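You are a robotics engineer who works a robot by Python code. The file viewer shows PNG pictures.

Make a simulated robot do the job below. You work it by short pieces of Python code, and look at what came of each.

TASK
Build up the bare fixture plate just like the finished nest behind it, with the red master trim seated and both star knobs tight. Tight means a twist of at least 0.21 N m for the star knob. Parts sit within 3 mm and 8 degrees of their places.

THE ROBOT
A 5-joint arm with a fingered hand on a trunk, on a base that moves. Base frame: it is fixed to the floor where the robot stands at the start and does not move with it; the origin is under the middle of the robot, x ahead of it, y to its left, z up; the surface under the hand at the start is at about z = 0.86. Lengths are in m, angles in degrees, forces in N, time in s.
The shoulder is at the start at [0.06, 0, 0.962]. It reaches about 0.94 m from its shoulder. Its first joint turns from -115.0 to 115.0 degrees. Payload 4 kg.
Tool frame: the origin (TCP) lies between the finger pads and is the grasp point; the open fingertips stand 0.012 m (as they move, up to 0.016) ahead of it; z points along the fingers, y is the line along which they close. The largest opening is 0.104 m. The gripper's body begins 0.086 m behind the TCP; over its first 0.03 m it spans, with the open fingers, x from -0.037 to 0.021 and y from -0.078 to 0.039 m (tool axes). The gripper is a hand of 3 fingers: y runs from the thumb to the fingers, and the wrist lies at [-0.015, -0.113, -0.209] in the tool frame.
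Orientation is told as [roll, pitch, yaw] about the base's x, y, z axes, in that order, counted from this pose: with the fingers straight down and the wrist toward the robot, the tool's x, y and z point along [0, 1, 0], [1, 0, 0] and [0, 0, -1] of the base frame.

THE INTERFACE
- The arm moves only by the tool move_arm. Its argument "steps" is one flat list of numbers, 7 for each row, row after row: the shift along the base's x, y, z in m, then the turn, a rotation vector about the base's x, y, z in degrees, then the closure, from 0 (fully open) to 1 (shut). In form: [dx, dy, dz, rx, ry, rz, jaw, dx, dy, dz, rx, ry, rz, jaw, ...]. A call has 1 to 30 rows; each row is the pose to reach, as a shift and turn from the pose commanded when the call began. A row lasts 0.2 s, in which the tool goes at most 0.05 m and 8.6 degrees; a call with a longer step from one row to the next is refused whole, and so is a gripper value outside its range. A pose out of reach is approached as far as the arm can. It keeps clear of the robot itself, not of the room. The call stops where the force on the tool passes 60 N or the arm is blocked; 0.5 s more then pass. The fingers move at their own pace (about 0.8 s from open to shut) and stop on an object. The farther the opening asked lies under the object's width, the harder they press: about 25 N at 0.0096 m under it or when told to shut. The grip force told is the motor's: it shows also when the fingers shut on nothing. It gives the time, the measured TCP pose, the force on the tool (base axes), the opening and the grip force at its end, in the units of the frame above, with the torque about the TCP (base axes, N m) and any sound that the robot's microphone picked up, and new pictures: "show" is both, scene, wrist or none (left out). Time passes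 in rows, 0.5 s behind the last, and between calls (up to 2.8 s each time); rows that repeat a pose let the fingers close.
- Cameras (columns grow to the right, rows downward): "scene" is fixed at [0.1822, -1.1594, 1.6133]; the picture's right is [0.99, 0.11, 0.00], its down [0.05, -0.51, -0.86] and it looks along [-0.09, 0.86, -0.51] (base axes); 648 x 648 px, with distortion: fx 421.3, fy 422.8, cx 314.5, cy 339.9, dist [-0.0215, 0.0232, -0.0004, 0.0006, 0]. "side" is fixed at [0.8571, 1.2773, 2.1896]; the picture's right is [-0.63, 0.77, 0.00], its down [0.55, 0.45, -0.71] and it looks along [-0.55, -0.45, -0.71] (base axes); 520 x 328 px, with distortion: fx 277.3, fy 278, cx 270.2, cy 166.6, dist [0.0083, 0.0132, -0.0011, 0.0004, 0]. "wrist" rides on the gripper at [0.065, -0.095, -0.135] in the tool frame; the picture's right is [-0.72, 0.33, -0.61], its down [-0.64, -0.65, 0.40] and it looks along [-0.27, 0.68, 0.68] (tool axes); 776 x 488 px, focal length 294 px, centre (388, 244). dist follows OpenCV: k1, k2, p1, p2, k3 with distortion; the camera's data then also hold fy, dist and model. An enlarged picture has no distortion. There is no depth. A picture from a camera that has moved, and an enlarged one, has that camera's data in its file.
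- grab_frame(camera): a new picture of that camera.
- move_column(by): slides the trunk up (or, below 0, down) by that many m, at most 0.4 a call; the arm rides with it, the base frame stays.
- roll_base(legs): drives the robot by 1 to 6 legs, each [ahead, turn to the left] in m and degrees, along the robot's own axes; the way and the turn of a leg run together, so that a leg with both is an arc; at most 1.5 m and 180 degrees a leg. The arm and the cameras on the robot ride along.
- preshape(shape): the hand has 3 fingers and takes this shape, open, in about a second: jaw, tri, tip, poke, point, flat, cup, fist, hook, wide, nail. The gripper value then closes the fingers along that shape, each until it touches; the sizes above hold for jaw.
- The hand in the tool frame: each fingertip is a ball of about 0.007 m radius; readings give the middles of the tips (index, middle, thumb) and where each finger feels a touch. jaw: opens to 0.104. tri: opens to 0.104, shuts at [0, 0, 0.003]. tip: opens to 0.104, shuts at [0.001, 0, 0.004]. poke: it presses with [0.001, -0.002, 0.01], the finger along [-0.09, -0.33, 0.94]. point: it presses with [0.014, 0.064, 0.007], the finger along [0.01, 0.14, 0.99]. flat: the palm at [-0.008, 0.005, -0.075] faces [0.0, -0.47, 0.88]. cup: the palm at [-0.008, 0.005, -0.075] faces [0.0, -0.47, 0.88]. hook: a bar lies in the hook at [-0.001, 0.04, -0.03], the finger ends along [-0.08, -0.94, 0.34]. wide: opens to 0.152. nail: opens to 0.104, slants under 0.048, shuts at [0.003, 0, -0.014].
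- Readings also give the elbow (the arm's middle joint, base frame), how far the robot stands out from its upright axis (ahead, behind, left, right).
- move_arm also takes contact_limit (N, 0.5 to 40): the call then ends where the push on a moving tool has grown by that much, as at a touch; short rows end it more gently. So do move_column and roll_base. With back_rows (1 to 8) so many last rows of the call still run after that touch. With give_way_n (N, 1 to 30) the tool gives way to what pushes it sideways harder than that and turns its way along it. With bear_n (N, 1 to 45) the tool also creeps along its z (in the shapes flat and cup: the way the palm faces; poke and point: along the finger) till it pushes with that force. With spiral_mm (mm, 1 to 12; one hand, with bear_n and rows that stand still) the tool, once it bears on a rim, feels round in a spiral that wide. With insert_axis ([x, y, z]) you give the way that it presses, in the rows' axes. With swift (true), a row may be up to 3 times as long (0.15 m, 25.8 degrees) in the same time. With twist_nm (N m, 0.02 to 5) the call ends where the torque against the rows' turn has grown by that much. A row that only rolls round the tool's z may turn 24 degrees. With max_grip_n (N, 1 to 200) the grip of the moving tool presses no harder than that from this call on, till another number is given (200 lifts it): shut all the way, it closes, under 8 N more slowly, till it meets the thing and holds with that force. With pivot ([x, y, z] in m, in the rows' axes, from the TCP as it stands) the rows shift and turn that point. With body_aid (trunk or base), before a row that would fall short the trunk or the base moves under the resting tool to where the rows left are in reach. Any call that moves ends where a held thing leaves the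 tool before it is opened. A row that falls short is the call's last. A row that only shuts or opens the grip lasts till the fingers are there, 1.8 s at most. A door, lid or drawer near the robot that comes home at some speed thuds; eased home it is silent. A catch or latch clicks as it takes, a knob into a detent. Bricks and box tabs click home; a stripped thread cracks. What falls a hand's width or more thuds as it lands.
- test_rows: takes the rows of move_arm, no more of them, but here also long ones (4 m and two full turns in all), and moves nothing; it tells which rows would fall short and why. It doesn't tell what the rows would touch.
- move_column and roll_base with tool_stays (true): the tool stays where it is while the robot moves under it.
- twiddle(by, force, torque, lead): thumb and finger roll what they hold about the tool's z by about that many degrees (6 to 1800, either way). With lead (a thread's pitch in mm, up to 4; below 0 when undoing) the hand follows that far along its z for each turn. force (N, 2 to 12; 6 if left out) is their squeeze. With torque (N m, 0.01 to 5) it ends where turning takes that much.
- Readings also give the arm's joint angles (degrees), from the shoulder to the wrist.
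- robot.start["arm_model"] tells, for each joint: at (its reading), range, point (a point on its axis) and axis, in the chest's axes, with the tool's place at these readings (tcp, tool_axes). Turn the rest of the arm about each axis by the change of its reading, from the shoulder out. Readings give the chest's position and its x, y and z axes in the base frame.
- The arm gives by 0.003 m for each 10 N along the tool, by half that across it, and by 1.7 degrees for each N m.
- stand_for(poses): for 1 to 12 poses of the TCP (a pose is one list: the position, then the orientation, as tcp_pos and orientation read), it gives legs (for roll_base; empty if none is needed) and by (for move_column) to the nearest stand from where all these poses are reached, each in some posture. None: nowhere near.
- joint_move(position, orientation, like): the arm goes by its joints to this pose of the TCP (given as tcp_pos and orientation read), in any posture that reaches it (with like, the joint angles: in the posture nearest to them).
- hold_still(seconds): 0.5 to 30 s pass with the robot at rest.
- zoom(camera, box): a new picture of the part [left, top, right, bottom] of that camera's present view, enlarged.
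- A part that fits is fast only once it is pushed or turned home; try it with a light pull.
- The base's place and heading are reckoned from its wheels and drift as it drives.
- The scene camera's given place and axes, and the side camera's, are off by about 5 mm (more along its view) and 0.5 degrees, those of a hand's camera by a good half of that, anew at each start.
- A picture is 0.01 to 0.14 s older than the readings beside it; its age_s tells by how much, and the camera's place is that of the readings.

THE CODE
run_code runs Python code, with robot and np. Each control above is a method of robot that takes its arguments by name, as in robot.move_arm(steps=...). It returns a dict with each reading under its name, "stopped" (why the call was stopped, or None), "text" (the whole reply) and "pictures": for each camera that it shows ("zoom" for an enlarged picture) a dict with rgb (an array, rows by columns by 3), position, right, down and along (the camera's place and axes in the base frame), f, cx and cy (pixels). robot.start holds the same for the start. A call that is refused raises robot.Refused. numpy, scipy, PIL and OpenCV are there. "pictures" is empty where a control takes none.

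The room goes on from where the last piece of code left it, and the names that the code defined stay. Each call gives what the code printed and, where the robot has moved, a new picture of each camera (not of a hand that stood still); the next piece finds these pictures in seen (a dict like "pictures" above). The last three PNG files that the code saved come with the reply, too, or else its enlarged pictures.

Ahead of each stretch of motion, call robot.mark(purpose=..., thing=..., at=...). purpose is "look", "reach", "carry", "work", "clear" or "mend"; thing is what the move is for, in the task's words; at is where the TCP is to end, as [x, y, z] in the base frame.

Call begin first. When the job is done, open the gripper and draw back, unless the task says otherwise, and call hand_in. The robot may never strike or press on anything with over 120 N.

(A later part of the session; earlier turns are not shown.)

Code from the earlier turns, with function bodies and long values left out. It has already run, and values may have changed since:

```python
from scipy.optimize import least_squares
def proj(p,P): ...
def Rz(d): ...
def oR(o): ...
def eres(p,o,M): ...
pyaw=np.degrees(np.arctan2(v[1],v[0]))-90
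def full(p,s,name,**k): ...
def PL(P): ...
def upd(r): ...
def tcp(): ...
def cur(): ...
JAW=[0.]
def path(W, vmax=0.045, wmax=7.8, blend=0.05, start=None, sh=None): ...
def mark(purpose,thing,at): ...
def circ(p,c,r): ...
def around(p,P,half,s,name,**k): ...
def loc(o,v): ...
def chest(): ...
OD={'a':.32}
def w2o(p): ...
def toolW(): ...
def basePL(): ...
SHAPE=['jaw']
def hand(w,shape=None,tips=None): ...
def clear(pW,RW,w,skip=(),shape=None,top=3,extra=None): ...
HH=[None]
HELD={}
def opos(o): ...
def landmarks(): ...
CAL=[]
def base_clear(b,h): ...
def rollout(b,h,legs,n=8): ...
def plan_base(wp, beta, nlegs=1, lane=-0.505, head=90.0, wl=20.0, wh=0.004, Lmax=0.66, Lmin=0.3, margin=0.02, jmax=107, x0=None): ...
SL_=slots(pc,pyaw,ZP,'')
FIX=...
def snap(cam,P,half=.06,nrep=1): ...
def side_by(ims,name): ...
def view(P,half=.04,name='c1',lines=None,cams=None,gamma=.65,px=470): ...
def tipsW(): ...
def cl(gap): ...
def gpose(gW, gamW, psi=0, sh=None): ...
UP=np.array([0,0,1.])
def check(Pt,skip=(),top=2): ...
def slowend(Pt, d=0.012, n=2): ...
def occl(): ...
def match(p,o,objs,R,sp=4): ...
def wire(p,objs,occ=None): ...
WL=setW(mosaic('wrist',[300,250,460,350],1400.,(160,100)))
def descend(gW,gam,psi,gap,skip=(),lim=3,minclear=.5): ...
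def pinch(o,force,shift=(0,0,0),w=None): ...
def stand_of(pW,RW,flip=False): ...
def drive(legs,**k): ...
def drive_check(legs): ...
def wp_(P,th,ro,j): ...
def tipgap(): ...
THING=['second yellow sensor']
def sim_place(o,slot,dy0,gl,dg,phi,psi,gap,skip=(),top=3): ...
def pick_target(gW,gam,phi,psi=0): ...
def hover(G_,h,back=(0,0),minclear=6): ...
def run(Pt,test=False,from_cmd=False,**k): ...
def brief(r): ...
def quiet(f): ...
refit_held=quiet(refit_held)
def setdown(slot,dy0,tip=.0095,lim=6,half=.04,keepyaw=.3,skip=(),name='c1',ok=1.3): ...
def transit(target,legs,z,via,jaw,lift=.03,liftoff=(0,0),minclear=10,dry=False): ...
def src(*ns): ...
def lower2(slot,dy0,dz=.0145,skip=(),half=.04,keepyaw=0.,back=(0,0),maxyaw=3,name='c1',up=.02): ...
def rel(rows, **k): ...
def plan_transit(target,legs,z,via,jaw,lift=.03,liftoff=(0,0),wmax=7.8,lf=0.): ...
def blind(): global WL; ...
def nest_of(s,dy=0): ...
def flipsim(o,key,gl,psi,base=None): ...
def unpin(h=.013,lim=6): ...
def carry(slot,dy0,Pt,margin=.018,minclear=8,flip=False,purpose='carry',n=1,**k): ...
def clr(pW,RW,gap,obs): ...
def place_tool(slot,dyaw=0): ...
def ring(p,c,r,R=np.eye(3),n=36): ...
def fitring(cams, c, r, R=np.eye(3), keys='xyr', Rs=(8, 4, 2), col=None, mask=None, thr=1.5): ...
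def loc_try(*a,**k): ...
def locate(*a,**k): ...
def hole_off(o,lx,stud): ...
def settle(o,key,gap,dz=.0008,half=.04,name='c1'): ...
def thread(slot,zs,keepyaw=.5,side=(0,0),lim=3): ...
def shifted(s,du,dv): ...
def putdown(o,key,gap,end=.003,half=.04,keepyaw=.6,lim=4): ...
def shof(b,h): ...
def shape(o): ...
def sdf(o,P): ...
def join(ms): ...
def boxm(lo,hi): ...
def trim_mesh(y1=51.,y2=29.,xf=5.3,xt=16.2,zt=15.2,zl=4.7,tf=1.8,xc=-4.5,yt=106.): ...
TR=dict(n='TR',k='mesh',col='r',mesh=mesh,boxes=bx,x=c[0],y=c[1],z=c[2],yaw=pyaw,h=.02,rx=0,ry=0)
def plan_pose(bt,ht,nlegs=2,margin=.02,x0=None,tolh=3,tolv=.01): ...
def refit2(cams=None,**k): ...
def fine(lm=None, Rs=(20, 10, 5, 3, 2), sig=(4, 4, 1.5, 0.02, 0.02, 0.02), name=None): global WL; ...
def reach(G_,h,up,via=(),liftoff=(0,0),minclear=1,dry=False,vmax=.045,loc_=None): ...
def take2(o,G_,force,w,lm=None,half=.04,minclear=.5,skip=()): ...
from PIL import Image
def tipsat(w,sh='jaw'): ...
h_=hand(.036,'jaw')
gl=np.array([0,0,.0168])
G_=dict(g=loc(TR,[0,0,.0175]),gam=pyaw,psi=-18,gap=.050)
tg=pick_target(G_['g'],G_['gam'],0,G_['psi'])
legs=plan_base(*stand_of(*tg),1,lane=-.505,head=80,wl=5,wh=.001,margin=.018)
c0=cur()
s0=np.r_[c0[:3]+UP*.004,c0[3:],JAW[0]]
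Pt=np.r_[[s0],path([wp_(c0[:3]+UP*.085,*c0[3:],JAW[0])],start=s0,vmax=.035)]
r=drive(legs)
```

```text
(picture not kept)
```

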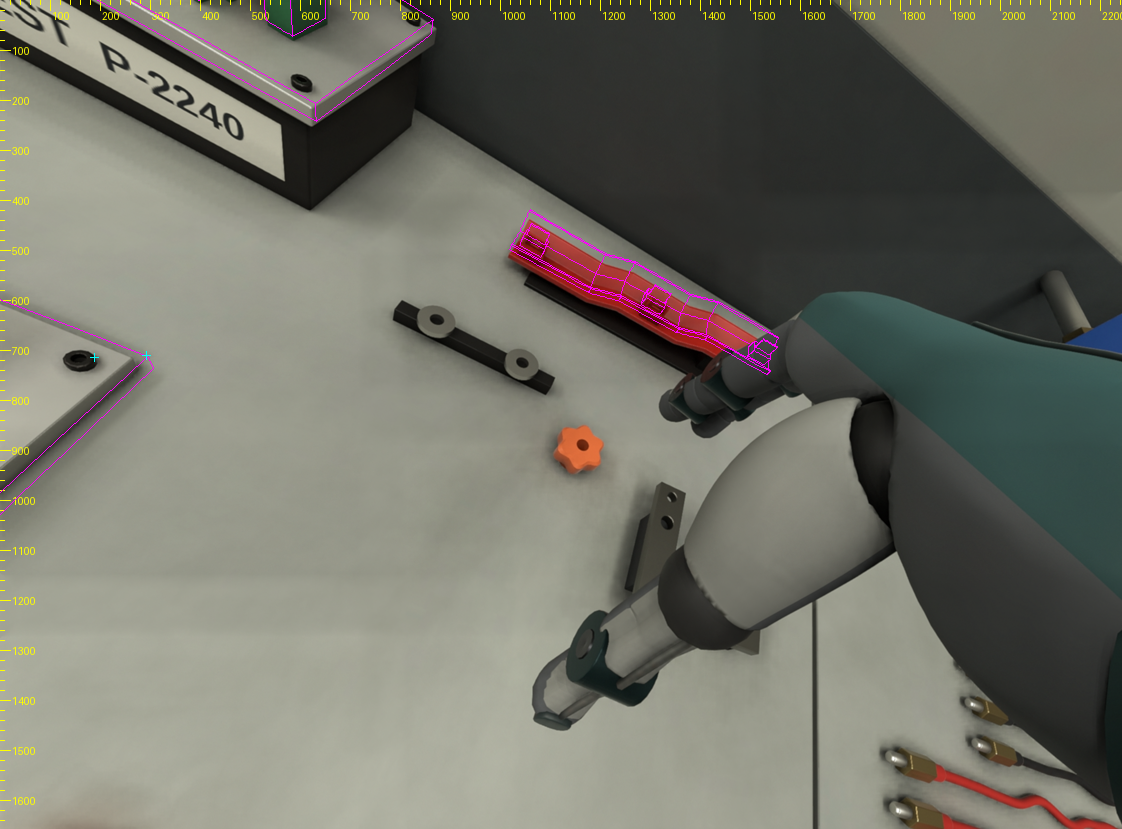

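```python
for n in ['_locq','_loc0','blind','basePL','o2w','w2o','toolW','chest','setest']:
    try: src(n)
    except Exception as e: print(n,e)
print(OD, [o['n'] for o in landmarks()])
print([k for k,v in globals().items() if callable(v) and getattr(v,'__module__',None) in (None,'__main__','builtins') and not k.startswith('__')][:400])
```

```text
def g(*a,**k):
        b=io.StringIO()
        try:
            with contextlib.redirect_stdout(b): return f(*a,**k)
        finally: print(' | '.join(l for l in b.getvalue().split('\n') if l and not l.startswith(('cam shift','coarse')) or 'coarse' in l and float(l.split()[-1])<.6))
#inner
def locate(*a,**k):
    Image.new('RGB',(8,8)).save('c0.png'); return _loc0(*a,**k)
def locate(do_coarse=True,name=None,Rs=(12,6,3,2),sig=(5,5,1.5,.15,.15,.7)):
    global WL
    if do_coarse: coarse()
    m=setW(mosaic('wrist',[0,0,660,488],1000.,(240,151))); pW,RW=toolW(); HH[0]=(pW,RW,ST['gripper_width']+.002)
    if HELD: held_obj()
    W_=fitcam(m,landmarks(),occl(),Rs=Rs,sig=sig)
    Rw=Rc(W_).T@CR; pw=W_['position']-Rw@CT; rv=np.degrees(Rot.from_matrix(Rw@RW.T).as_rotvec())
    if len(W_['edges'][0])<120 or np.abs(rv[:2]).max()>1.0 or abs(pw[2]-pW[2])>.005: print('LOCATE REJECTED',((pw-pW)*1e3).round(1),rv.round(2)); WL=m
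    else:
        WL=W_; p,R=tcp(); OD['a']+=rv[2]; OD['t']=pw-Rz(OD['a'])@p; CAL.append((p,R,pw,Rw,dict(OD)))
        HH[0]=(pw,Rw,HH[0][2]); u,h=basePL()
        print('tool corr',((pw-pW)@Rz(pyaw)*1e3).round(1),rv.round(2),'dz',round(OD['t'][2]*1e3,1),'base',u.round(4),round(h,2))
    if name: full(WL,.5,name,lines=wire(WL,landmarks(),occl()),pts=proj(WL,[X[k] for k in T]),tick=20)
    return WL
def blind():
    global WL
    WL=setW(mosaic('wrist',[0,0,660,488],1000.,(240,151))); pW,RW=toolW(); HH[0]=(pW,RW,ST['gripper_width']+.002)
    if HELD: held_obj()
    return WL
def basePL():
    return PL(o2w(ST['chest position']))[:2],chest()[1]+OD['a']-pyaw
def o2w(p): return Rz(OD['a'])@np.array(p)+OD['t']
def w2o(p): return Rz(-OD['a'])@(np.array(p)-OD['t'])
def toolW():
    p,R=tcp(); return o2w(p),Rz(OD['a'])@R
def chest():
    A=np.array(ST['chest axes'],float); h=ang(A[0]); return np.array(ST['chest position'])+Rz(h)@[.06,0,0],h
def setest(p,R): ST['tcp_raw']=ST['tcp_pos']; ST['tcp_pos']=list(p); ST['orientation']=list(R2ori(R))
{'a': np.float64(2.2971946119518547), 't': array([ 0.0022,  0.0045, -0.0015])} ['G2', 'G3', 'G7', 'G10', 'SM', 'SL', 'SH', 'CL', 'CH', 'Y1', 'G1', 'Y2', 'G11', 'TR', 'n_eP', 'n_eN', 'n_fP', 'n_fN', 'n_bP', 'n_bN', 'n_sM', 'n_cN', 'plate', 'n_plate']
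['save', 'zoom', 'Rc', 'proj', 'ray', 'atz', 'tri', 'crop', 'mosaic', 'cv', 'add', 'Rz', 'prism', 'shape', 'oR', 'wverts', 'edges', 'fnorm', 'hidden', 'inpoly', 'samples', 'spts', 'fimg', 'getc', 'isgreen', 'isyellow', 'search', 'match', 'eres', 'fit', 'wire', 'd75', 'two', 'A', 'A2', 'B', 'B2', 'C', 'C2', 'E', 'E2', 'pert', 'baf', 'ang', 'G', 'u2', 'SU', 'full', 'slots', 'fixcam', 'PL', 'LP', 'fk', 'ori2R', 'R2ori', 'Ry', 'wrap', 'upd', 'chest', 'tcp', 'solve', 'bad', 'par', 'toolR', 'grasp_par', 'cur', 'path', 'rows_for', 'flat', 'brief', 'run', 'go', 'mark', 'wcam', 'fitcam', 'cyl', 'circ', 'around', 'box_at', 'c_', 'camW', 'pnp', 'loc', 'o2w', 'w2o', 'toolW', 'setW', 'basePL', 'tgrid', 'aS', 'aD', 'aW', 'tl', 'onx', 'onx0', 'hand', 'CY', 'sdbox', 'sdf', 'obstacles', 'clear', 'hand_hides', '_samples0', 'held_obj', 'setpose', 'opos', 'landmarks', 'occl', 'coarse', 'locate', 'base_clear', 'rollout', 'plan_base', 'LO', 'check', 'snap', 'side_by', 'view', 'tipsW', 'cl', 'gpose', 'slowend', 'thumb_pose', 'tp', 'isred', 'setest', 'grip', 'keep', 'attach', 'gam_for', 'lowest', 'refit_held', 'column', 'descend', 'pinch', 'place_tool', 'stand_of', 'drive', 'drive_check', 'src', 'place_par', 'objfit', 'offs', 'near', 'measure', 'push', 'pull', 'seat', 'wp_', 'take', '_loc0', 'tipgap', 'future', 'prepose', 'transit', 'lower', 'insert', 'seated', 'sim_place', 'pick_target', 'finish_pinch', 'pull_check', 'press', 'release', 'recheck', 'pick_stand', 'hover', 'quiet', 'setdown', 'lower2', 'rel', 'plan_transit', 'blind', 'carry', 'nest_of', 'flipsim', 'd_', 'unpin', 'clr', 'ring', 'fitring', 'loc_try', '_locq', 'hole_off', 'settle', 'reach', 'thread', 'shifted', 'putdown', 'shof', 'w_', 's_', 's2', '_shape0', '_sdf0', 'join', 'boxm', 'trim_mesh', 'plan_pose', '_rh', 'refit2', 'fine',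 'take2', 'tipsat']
at 429 s; pictures: none, as the robot has not moved
```

```python
OD.update(CAL[-1][4]); print(basePL())
locate(False,Rs=(30,16,8,4,2),name='a')
```

```text
(array([-0.4922, -0.4721]), np.float64(78.07766452369825))
tool corr [ 0.6 -1.6  2. ] [ 0.04 -0.13  0.52] dz 0.5 base [-0.4908 -0.4784] 78.6
at 429 s; pictures: c0.png, a.png
```

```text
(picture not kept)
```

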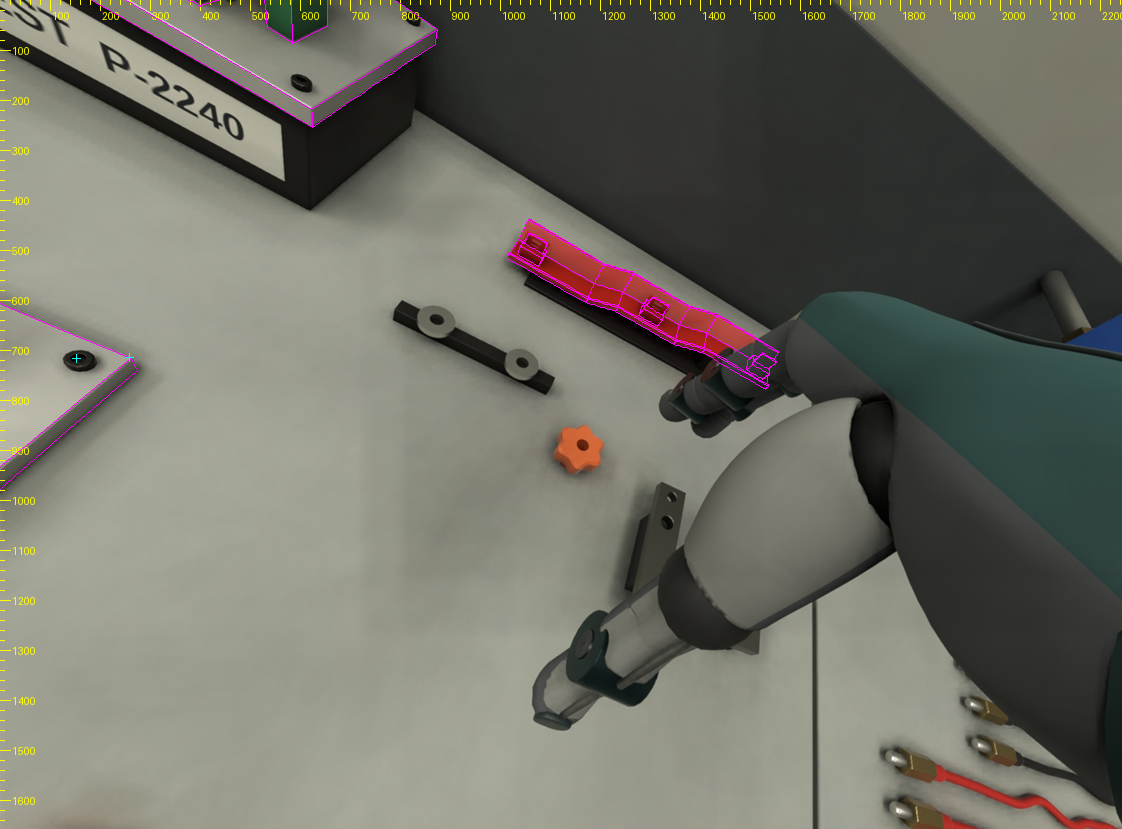

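```python
WPK=WL
p,th,ro,phi=gpose(G_['g'],G_['gam'],G_['psi']); c0=cur(); j=cl(G_['gap']); print('lean',phi,c0,p,th,ro)
Pt=slowend(path([wp_(p+UP*.095-Rz(pyaw-OD['a'])@[.02,0,0],th,ro,j),wp_(p+UP*.03,th,ro,j)],vmax=.045,blend=.04)); m,b=check(Pt); print(len(Pt)); assert m>8 and not b
mark('reach',THING[0],p); r=run(Pt); print(r['fingertips'])
locate(False,Rs=(16,8,4,2),name='a')
c=loc(TR,[0,0,.03]); 
def tipl(c): return sum([[l for l in circ3(c,t)] for t in tipsW()],[])
print(((tipsW()-opos(TR))@oR(TR)*1e3).round(1))
```

```text
lean 0.033878256581357846 [  0.3729  -0.1982   1.0144 143.8443  14.5589] [ 0.6001 -0.2952  0.8936] 125.00479007789852 0.03838057374254377
clear: bar1/116 bar1/116 K2/104 K2/96 TR/88 TR/57 TR/27 TR/20 TR/17
9
t 431.6 F [-0.4, -0.1, -0.6] w 0.0499 g 0.1 j [79, 65, 73, -13, 0] 
[[0.0063, 0.032, 0.0039], [-0.0113, 0.0318, 0.0038], [0.0001, -0.0327, 0.0025]]
LOCATE REJECTED [ 2.4 -2.1 -2.7] [ 0.95  3.34 -0.22]
[[ 31.6   7.   56.9]
 [ 31.3 -10.6  56.9]
 [-30.4   1.   38.3]]
at 432 s; pictures: scene, wrist, side, c0.png, a.png
```

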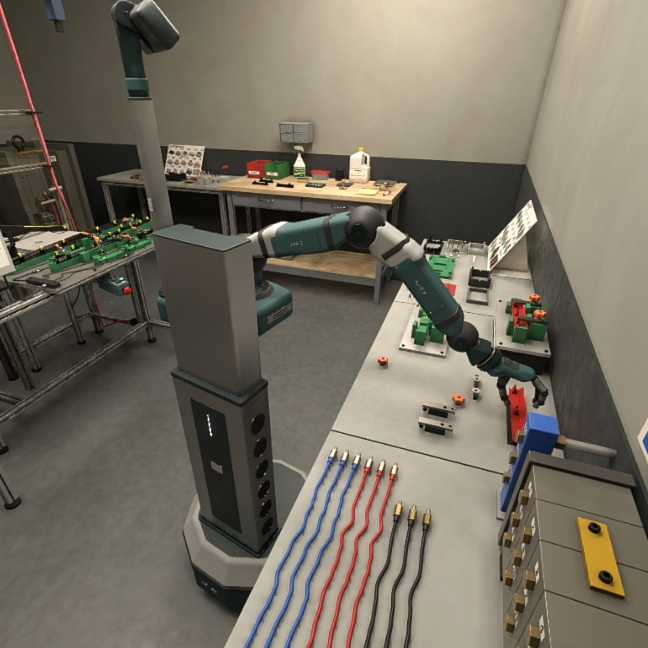

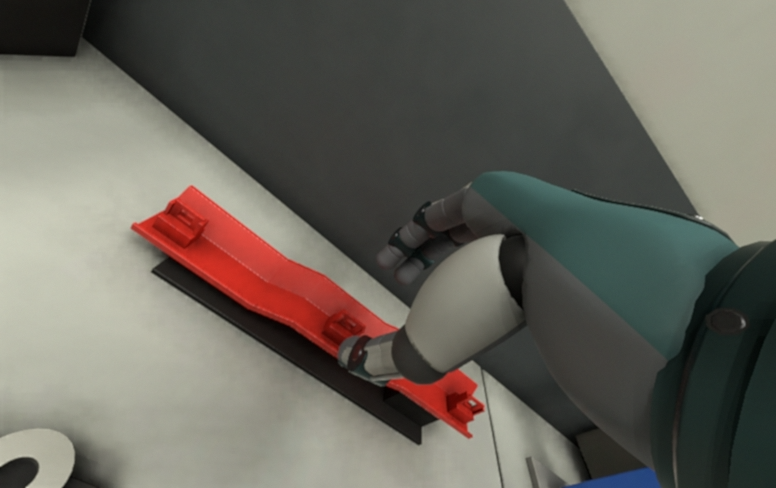

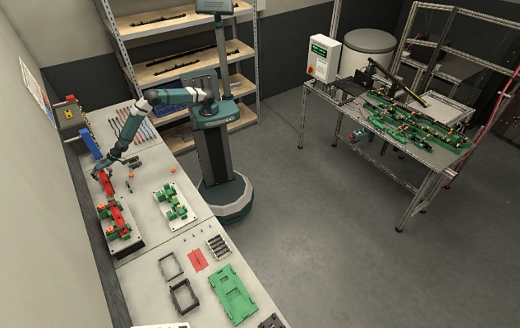

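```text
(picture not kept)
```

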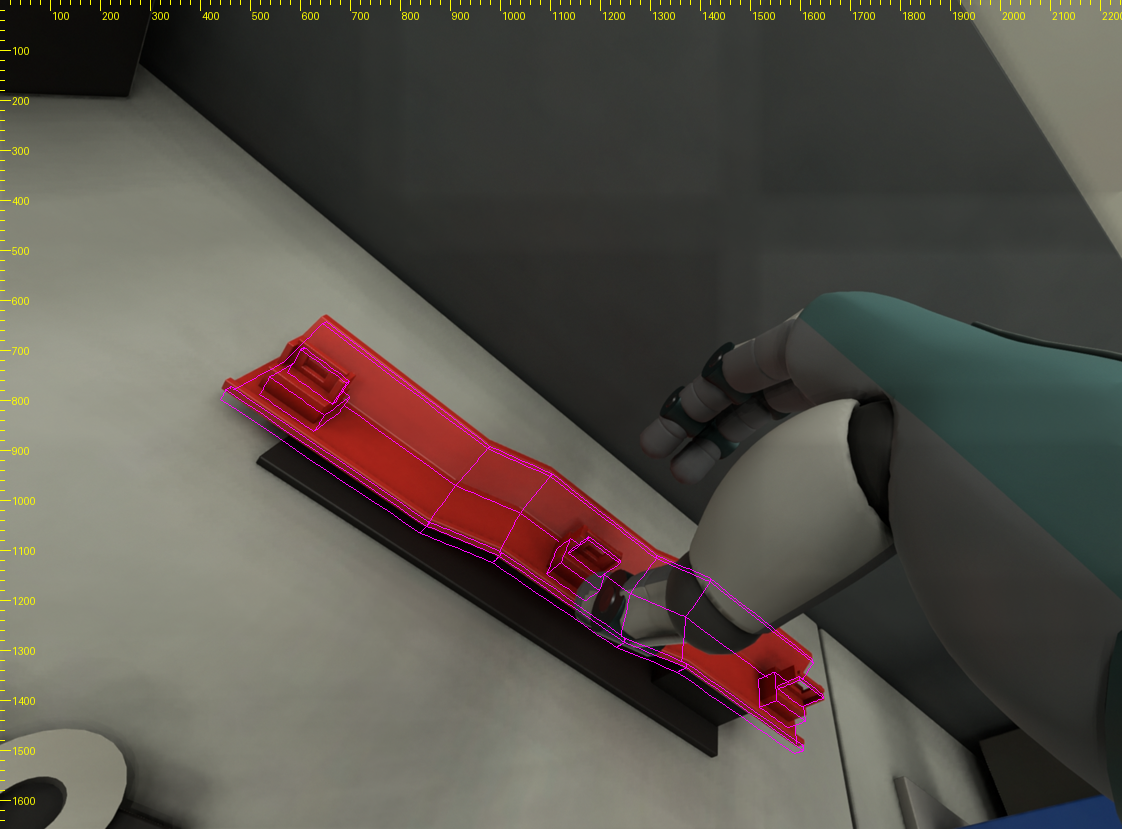

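```python
fine([TR],Rs=(20,10,5,3,2),name='a')
print(((tipsW()-opos(TR))@oR(TR)*1e3).round(1))
src('ring'); src('circ'); src('fitring'); src('tipsW')
def ball(c,P,r=.007):
    z=(P-c['position']); z/=np.linalg.norm(z); a=np.cross(z,UP); a/=np.linalg.norm(a); b=np.cross(z,a)
    return [proj(c,[P+r*(np.cos(t)*a+np.sin(t)*b) for t in np.linspace(0,2*np.pi,25)])]
print(type(wire(WL,[TR])[0]),np.shape(wire(WL,[TR])[0]))
```

```text
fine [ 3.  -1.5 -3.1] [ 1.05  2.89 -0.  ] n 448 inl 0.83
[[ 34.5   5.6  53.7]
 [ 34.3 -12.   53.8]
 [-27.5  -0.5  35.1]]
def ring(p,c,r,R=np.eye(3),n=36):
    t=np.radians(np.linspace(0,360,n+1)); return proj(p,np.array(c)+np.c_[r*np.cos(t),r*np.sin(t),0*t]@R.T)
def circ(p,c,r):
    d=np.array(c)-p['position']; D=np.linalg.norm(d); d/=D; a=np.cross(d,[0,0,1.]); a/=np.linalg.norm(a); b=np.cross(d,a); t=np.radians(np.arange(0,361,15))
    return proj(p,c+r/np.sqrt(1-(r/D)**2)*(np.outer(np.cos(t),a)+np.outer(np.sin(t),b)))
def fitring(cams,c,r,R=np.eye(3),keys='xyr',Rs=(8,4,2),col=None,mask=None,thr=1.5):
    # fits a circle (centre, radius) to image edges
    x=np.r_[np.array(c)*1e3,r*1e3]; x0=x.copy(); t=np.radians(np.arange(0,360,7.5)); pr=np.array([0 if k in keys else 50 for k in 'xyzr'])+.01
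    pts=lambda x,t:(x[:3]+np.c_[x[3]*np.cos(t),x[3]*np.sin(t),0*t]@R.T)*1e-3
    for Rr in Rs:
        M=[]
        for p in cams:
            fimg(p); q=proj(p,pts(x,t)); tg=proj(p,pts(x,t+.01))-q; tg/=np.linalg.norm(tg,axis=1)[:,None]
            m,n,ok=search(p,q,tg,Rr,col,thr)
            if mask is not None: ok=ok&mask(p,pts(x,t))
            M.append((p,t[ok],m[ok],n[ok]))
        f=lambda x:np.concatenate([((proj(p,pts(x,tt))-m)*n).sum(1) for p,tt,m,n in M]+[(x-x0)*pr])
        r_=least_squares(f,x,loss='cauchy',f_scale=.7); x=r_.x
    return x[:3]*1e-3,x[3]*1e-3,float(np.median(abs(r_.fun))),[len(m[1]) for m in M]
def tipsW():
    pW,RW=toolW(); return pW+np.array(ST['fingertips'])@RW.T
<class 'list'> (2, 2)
at 432 s; pictures: c0.png, a.png
```

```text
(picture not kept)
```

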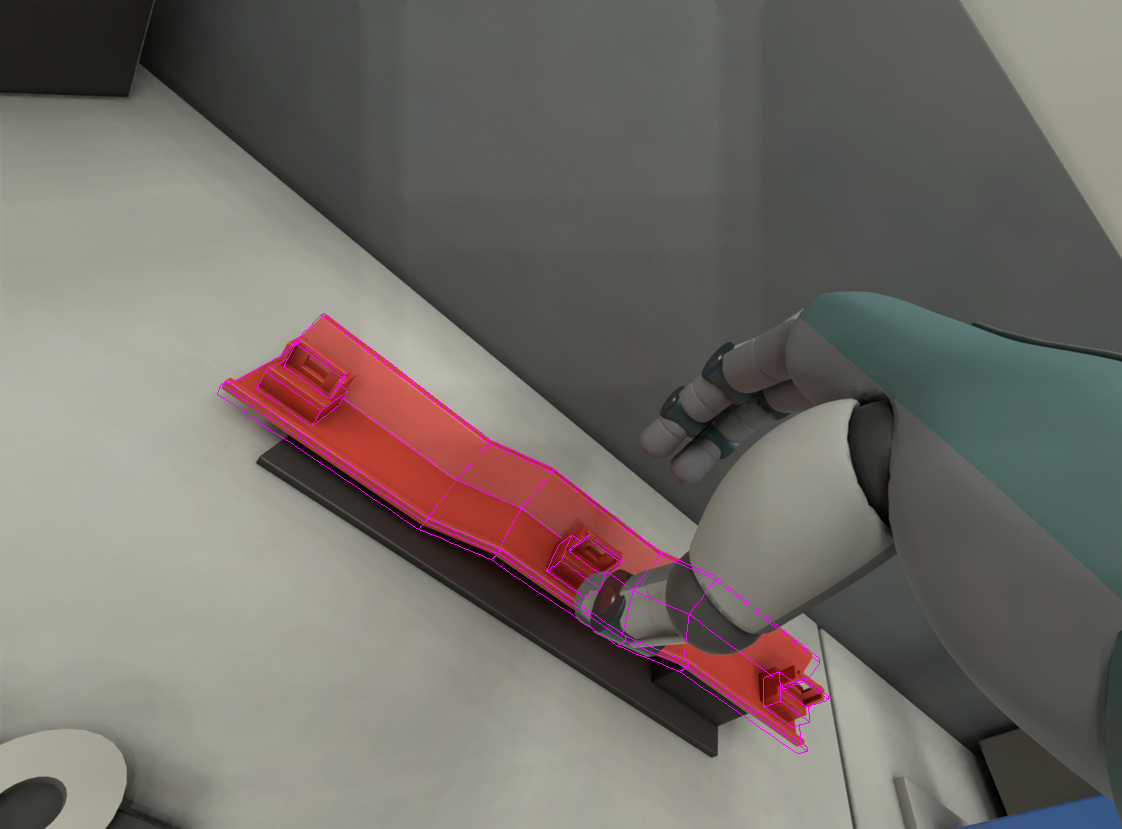

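```python
OD.update(CAL[-1][4]); blind()
c=tipsW().mean(0)-UP*.01; cs=snap('scene',c,.06); cd=snap('side',c,.06)
view(c,.055,'a',lambda k:[circ(k,t,.007) for t in tipsW()]+wire(k,[TR]),cams=[cs,cd],px=760)
z=robot.zoom(camera='wrist',box=[120,175,220,255])['pictures']['zoom']['rgb']; z2=robot.zoom(camera='wrist',box=[410,365,510,445])['pictures']['zoom']['rgb']
Image.fromarray(np.concatenate([z,z2],1)).save('b.png'); print(z.shape)
```

```text
(488, 776, 3)
at 432 s; pictures: a.png, b.png
```

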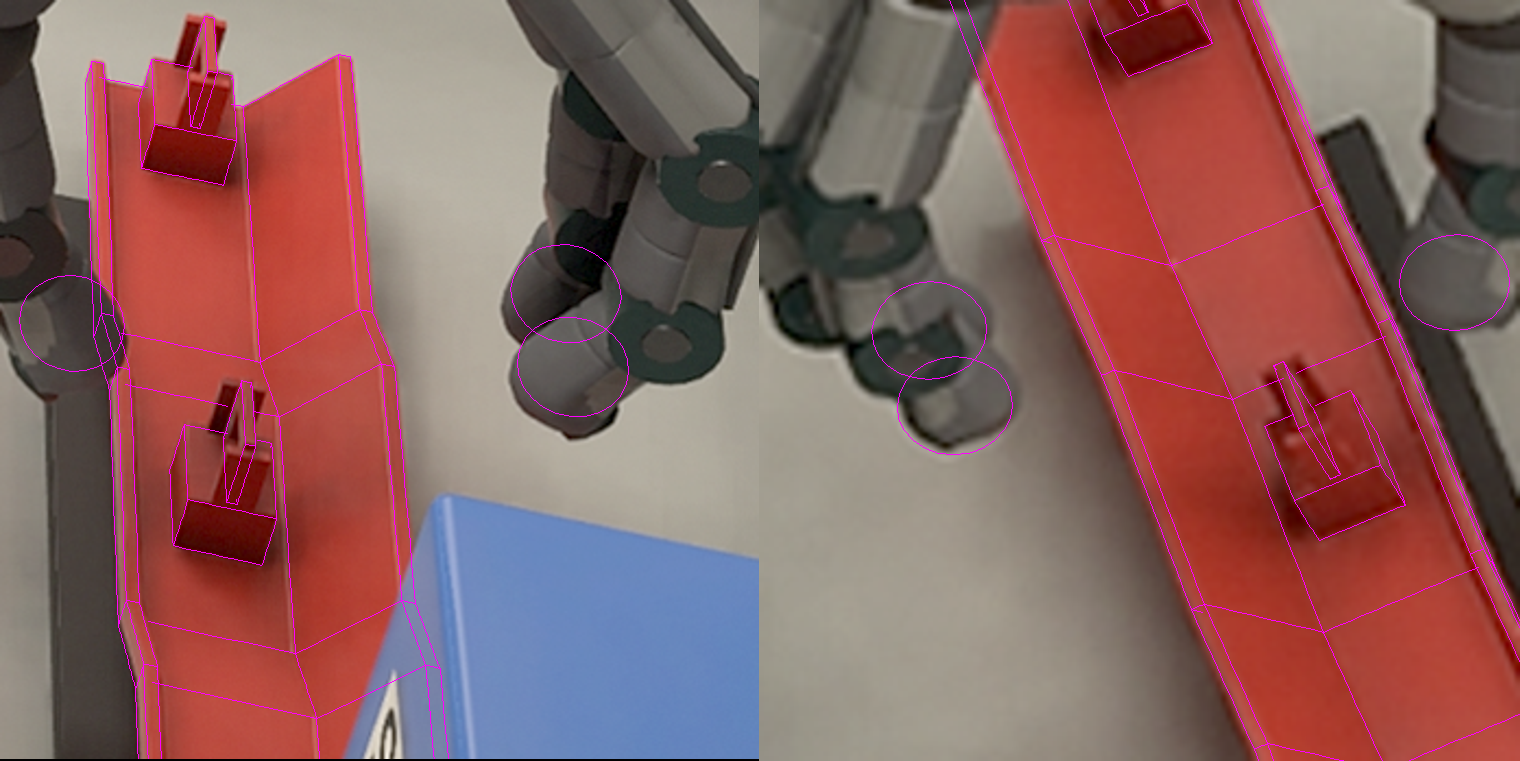

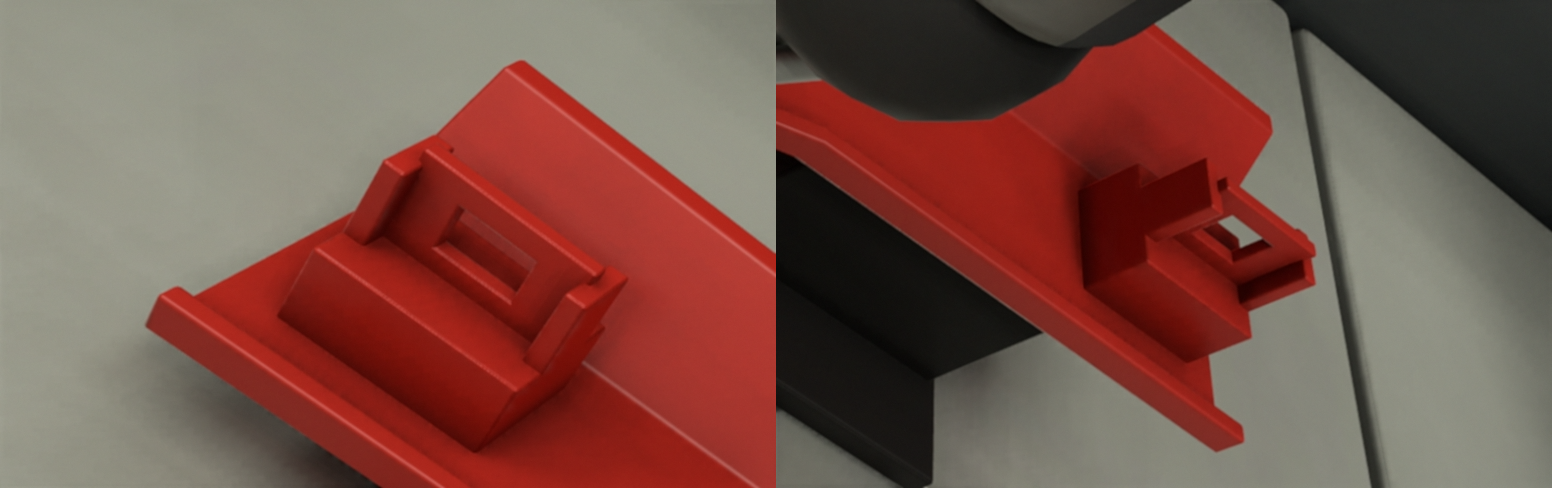

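```python
src('trim_mesh'); src('join'); src('boxm'); src('setW')
def tfit(objs,Rs=(16,8,4,2),cam=None,occ=None):
    # translation-only fit of the hand camera
    p=dict(cam or WL); p0=p['position'].copy(); occ=occl() if occ is None else occ
    for R in Rs:
        Ms=[(o,match(p,o,[x for x in occ if x is not o],R)) for o in objs]; Ms=[m for m in Ms if m[1] is not None]
        f=lambda x:np.concatenate([eres(dict(p,position=p['position']+x*1e-3),o,M) for o,M in Ms]+[x*.05])
        r=least_squares(f,np.zeros(3),loss='cauchy',f_scale=max(R/4,.5)); p['position']=p['position']+r.x*1e-3
    print('tfit',((p['position']-p0)@Rz(pyaw)*1e3).round(1),'n',len(r.fun),'med',np.median(abs(r.fun)).round(2)); return p
W2=tfit([TR])
def two_(cam,o,P1,P2,half,name,px=760):
    for i,P in enumerate((P1,P2)):
        h=half*cam['f']/((np.array(P)-cam['position'])@cam['along']); around(cam,P,h,px/2/h,'t%d'%i,lines=wire(cam,o),gamma=.7,tick=0)
    side_by(['t0','t1'],name)
two_(W2,[TR],loc(TR,[0,.105,.005]),loc(TR,[0,-.105,.02]),.03,'a')
```

```text
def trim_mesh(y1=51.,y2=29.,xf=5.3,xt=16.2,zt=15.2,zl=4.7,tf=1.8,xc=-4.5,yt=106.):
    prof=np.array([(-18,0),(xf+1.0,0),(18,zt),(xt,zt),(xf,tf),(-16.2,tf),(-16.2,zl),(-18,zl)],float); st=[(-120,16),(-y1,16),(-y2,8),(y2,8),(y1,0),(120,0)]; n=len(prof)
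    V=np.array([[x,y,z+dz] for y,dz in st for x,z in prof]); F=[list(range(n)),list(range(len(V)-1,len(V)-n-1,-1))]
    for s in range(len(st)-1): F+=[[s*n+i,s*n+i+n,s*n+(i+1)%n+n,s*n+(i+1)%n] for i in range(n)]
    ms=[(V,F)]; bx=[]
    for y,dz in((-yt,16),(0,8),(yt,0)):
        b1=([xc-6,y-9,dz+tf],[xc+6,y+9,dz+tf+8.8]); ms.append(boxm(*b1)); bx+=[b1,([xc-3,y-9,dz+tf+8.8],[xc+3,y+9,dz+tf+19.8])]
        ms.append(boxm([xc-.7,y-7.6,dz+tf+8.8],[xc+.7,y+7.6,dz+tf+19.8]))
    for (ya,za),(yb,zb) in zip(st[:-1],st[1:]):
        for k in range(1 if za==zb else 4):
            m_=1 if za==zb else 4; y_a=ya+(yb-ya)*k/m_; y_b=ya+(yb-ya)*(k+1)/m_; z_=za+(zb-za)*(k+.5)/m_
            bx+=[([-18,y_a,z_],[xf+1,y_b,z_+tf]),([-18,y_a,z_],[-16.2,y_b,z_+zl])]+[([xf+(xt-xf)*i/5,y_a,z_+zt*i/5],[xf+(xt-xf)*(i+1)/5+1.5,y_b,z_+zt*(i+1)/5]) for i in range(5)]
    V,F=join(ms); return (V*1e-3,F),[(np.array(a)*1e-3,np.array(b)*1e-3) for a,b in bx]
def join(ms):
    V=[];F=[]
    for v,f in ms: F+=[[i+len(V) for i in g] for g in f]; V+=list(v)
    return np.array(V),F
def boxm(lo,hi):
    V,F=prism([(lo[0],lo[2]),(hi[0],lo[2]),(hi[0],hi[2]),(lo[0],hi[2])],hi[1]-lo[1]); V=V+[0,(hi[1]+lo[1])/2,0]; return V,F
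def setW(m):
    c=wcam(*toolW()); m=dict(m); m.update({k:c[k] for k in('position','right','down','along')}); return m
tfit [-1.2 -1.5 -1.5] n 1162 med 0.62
at 432 s; pictures: a.png
```

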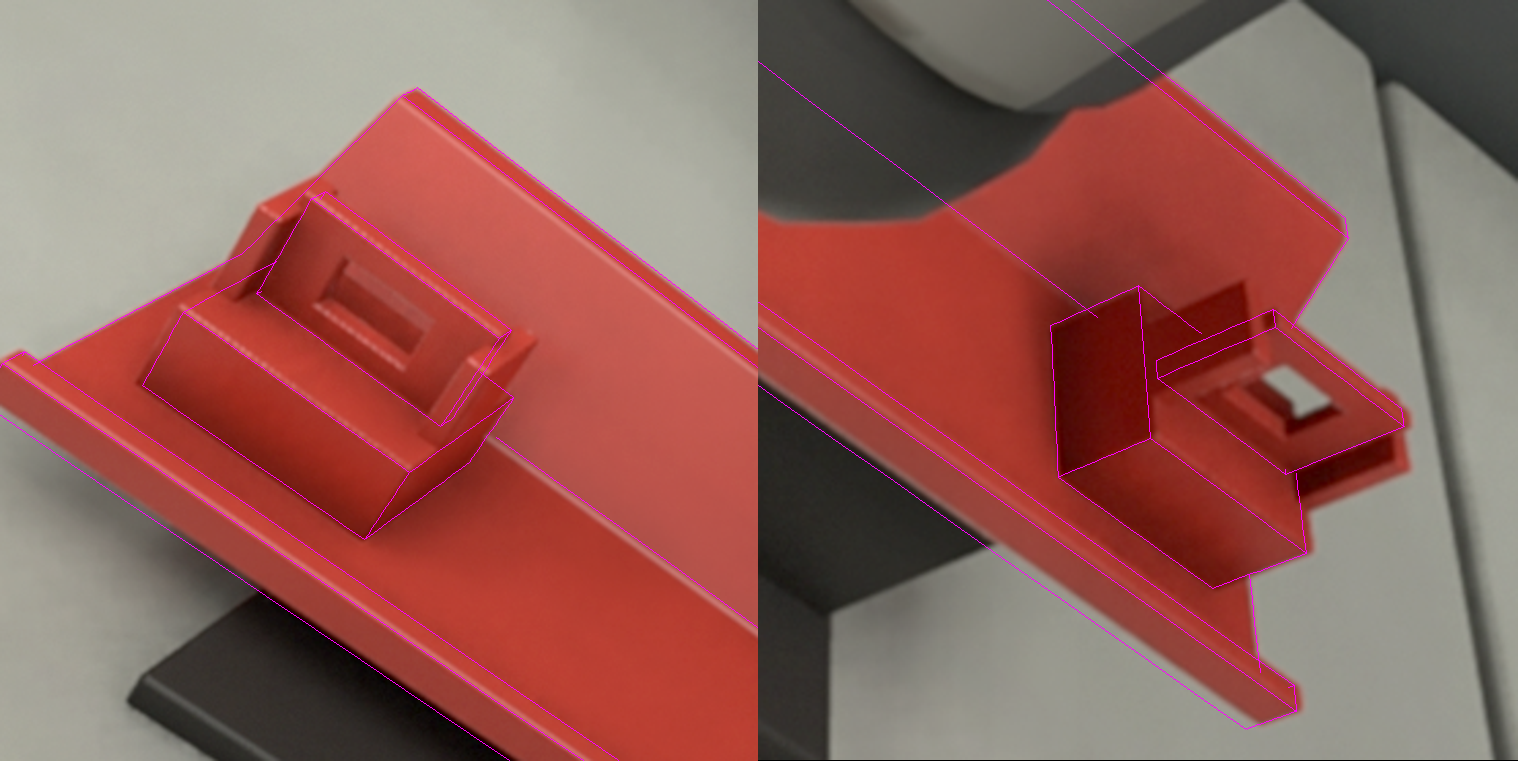

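```python
V,F=TR['mesh']; V=V.copy(); V[[8*i for i in range(6)],2]+=.0007; TR['mesh']=(V,F); SL_['tr']['mesh']=(V,F)
def tfine(lm=None,Rs=(10,5,3,2),name=None):
    global WL
    m=blind(); W_=tfit(lm or landmarks(),Rs); d=W_['position']-m['position']; WL=W_; OD['t']=OD['t']+d; HH[0]=(HH[0][0]+d,*HH[0][1:])
    if name: full(WL,.5,name,lines=wire(WL,lm or landmarks(),occl()),tick=0,gamma=.7)
tfine([TR],Rs=(16,8,4,2))
G_['g']=loc(TR,[0,.001,.018])
r=descend(G_['g'],G_['gam'],G_['psi'],G_['gap'],minclear=0); print(r['stopped'],r['fingertips'])
tfine([TR]); print(((tipsW()-opos(TR))@oR(TR)*1e3).round(1))
c=tipsW().mean(0); view(c,.05,'a',lambda k:[circ(k,t,.007) for t in tipsW()]+wire(k,[TR]),px=560)
```

```text
tfit [-1.2 -1.5 -1.5] n 1178 med 0.47
clear: TR/14 TR/8 TR/5 tstand/4
t 433.1 F [0.7, -0.2, -0.2] w 0.0503 g 0.0 j [78, 69, 71, -15, 0] 
None [[0.0063, 0.032, 0.0039], [-0.0113, 0.0318, 0.0038], [0.0001, -0.0327, 0.0025]]
tfit [-1.5  1.4  0. ] n 1041 med 0.81
[[ 30.    9.7  27.4]
 [ 29.7  -7.9  27.4]
 [-32.    3.5   8.8]]
at 433 s; pictures: scene, wrist, side, a.png
```

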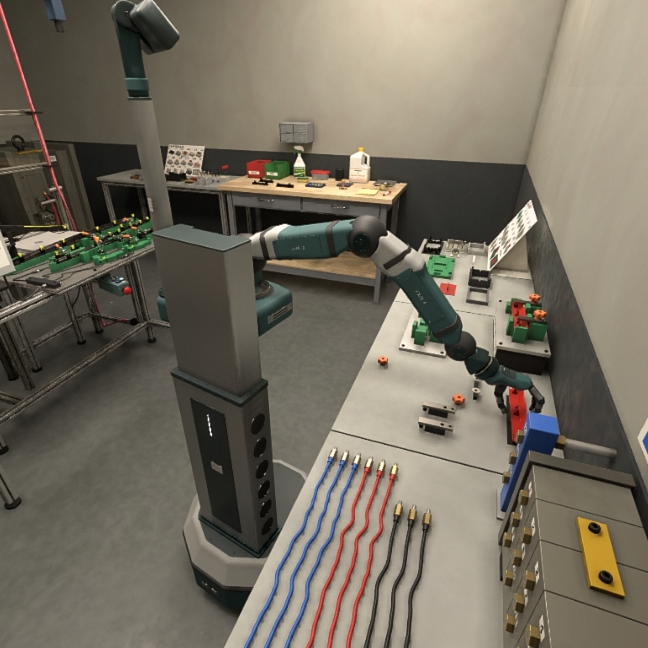

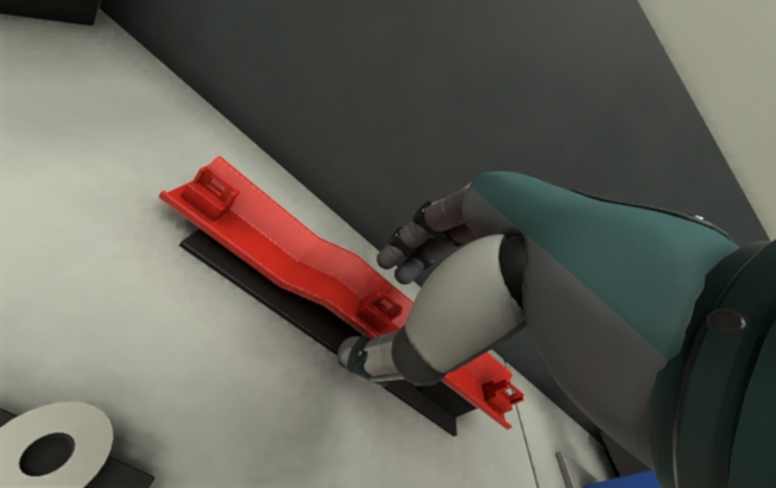

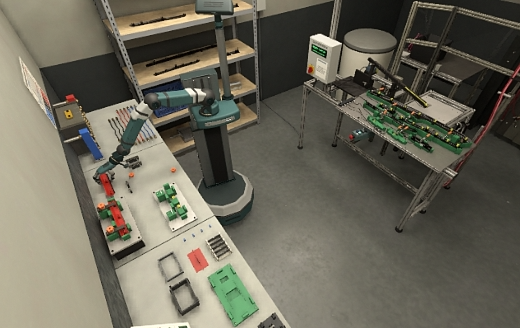

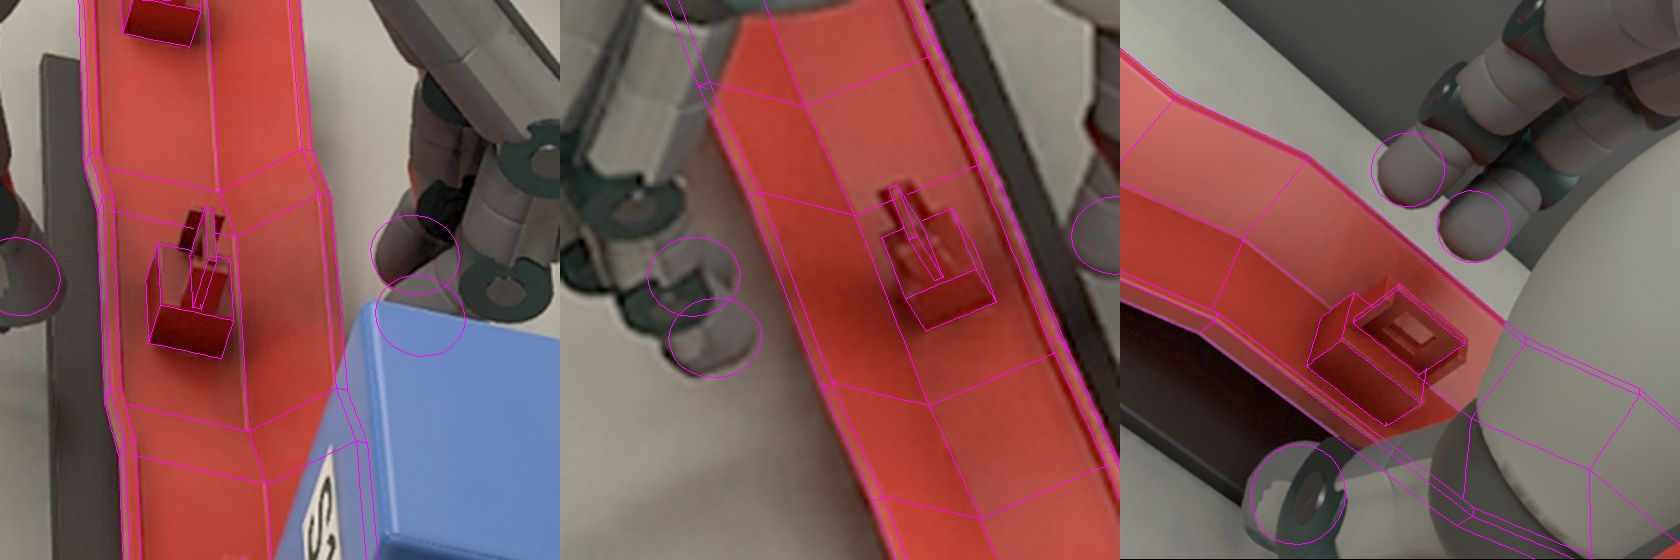

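```python
mark('reach',THING[0],tcp()[0])
r=pinch(TR,10,Rz(pyaw-OD['a'])@[.0007,-.001,0],.038); print(r['text'][:900])
HELD['w']=tipgap()-.002; blind(); cams=refit_held(half=.14,name=None); print('tips in part',((tipsW()-opos(TR))@oR(TR)*1e3).round(1)); print(PL(opos(TR)),TR['yaw']-pyaw,TR['rx'],TR['ry'])
c=tipsW().mean(0); view(c,.05,'a',lambda k:[circ(k,t,.007) for t in tipsW()]+wire(k,[TR]),px=560,cams=cams); view(c,.14,'b',lambda k:wire(k,[TR]),px=560,cams=cams)
```

```text
t 434.5 F [-0.8, -0.4, 0.0] w 0.0346 g 9.7 j [78, 69, 71, -15, 0] 
    tips [[0.0067, 0.0241, 0.0041], [-0.011, 0.0244, 0.0039], [0.0005, -0.0241, 0.0022]]
time_s: 434.5
tcp_pos: [0.6029, -0.2949, 0.8944]
orientation: [0.0, -17.9, -19.1]
wrist_force: [-0.8, -0.4, 0.0]
mean force: [0.14, 0.09, 0.48]
ft_torque: [-0.01, 0.0, 0.02]
gripper_width: 0.0346
grasp_force: 9.7
shape: jaw
fingertips: [[0.0067, 0.0241, 0.0041], [-0.011, 0.0244, 0.0039], [0.0005, -0.0241, 0.0022]]
touch: [[0.0063, 0.0186, 0.0028], [-0.0103, 0.0198, 0.0019], [0.0003, -0.0185, 0.0041]]
joint angles: [78.5, 69.1, 0.0, 70.7, 0.0, -14.7, 0.0]
elbow: [0.1937, -0.1679, 1.3034]
joints allow a turn about the tool's z of: [0.0, 0.0]
trunk travel left (down, up): [-0.731, 0.259]
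robot x, y, heading: [-0.1473, -0.1114, 59.5]
stands out: [0.286, 0.286, 0.326, 0.795]
chest position: [-0.152, -0.1115, 1.2182]
chest axes: [[0.5084, 0.8611, 0.0], [-0.8611, 0.5084, 0.0002], [0.0002, -0.0001, 1.0]]
TR n [545, 312, 1002] med [0.24, 0.38, 0.54] hand shift [ 0.1 -0.1 -0. ] | in-hand change [ 0.   1.  -0.1] [-1.2 -0.1  0. ]
tips in part [[ 22.8   9.   23.7]
 [ 23.1  -8.7  24. ]
 [-23.8   2.8  11.6]]
[ 0.2815 -0.4051  0.0127] -0.0635761364464269 -0.37889897898734665 -1.0989159983227623
at 435 s; pictures: scene, wrist, side, a.png, b.png
```

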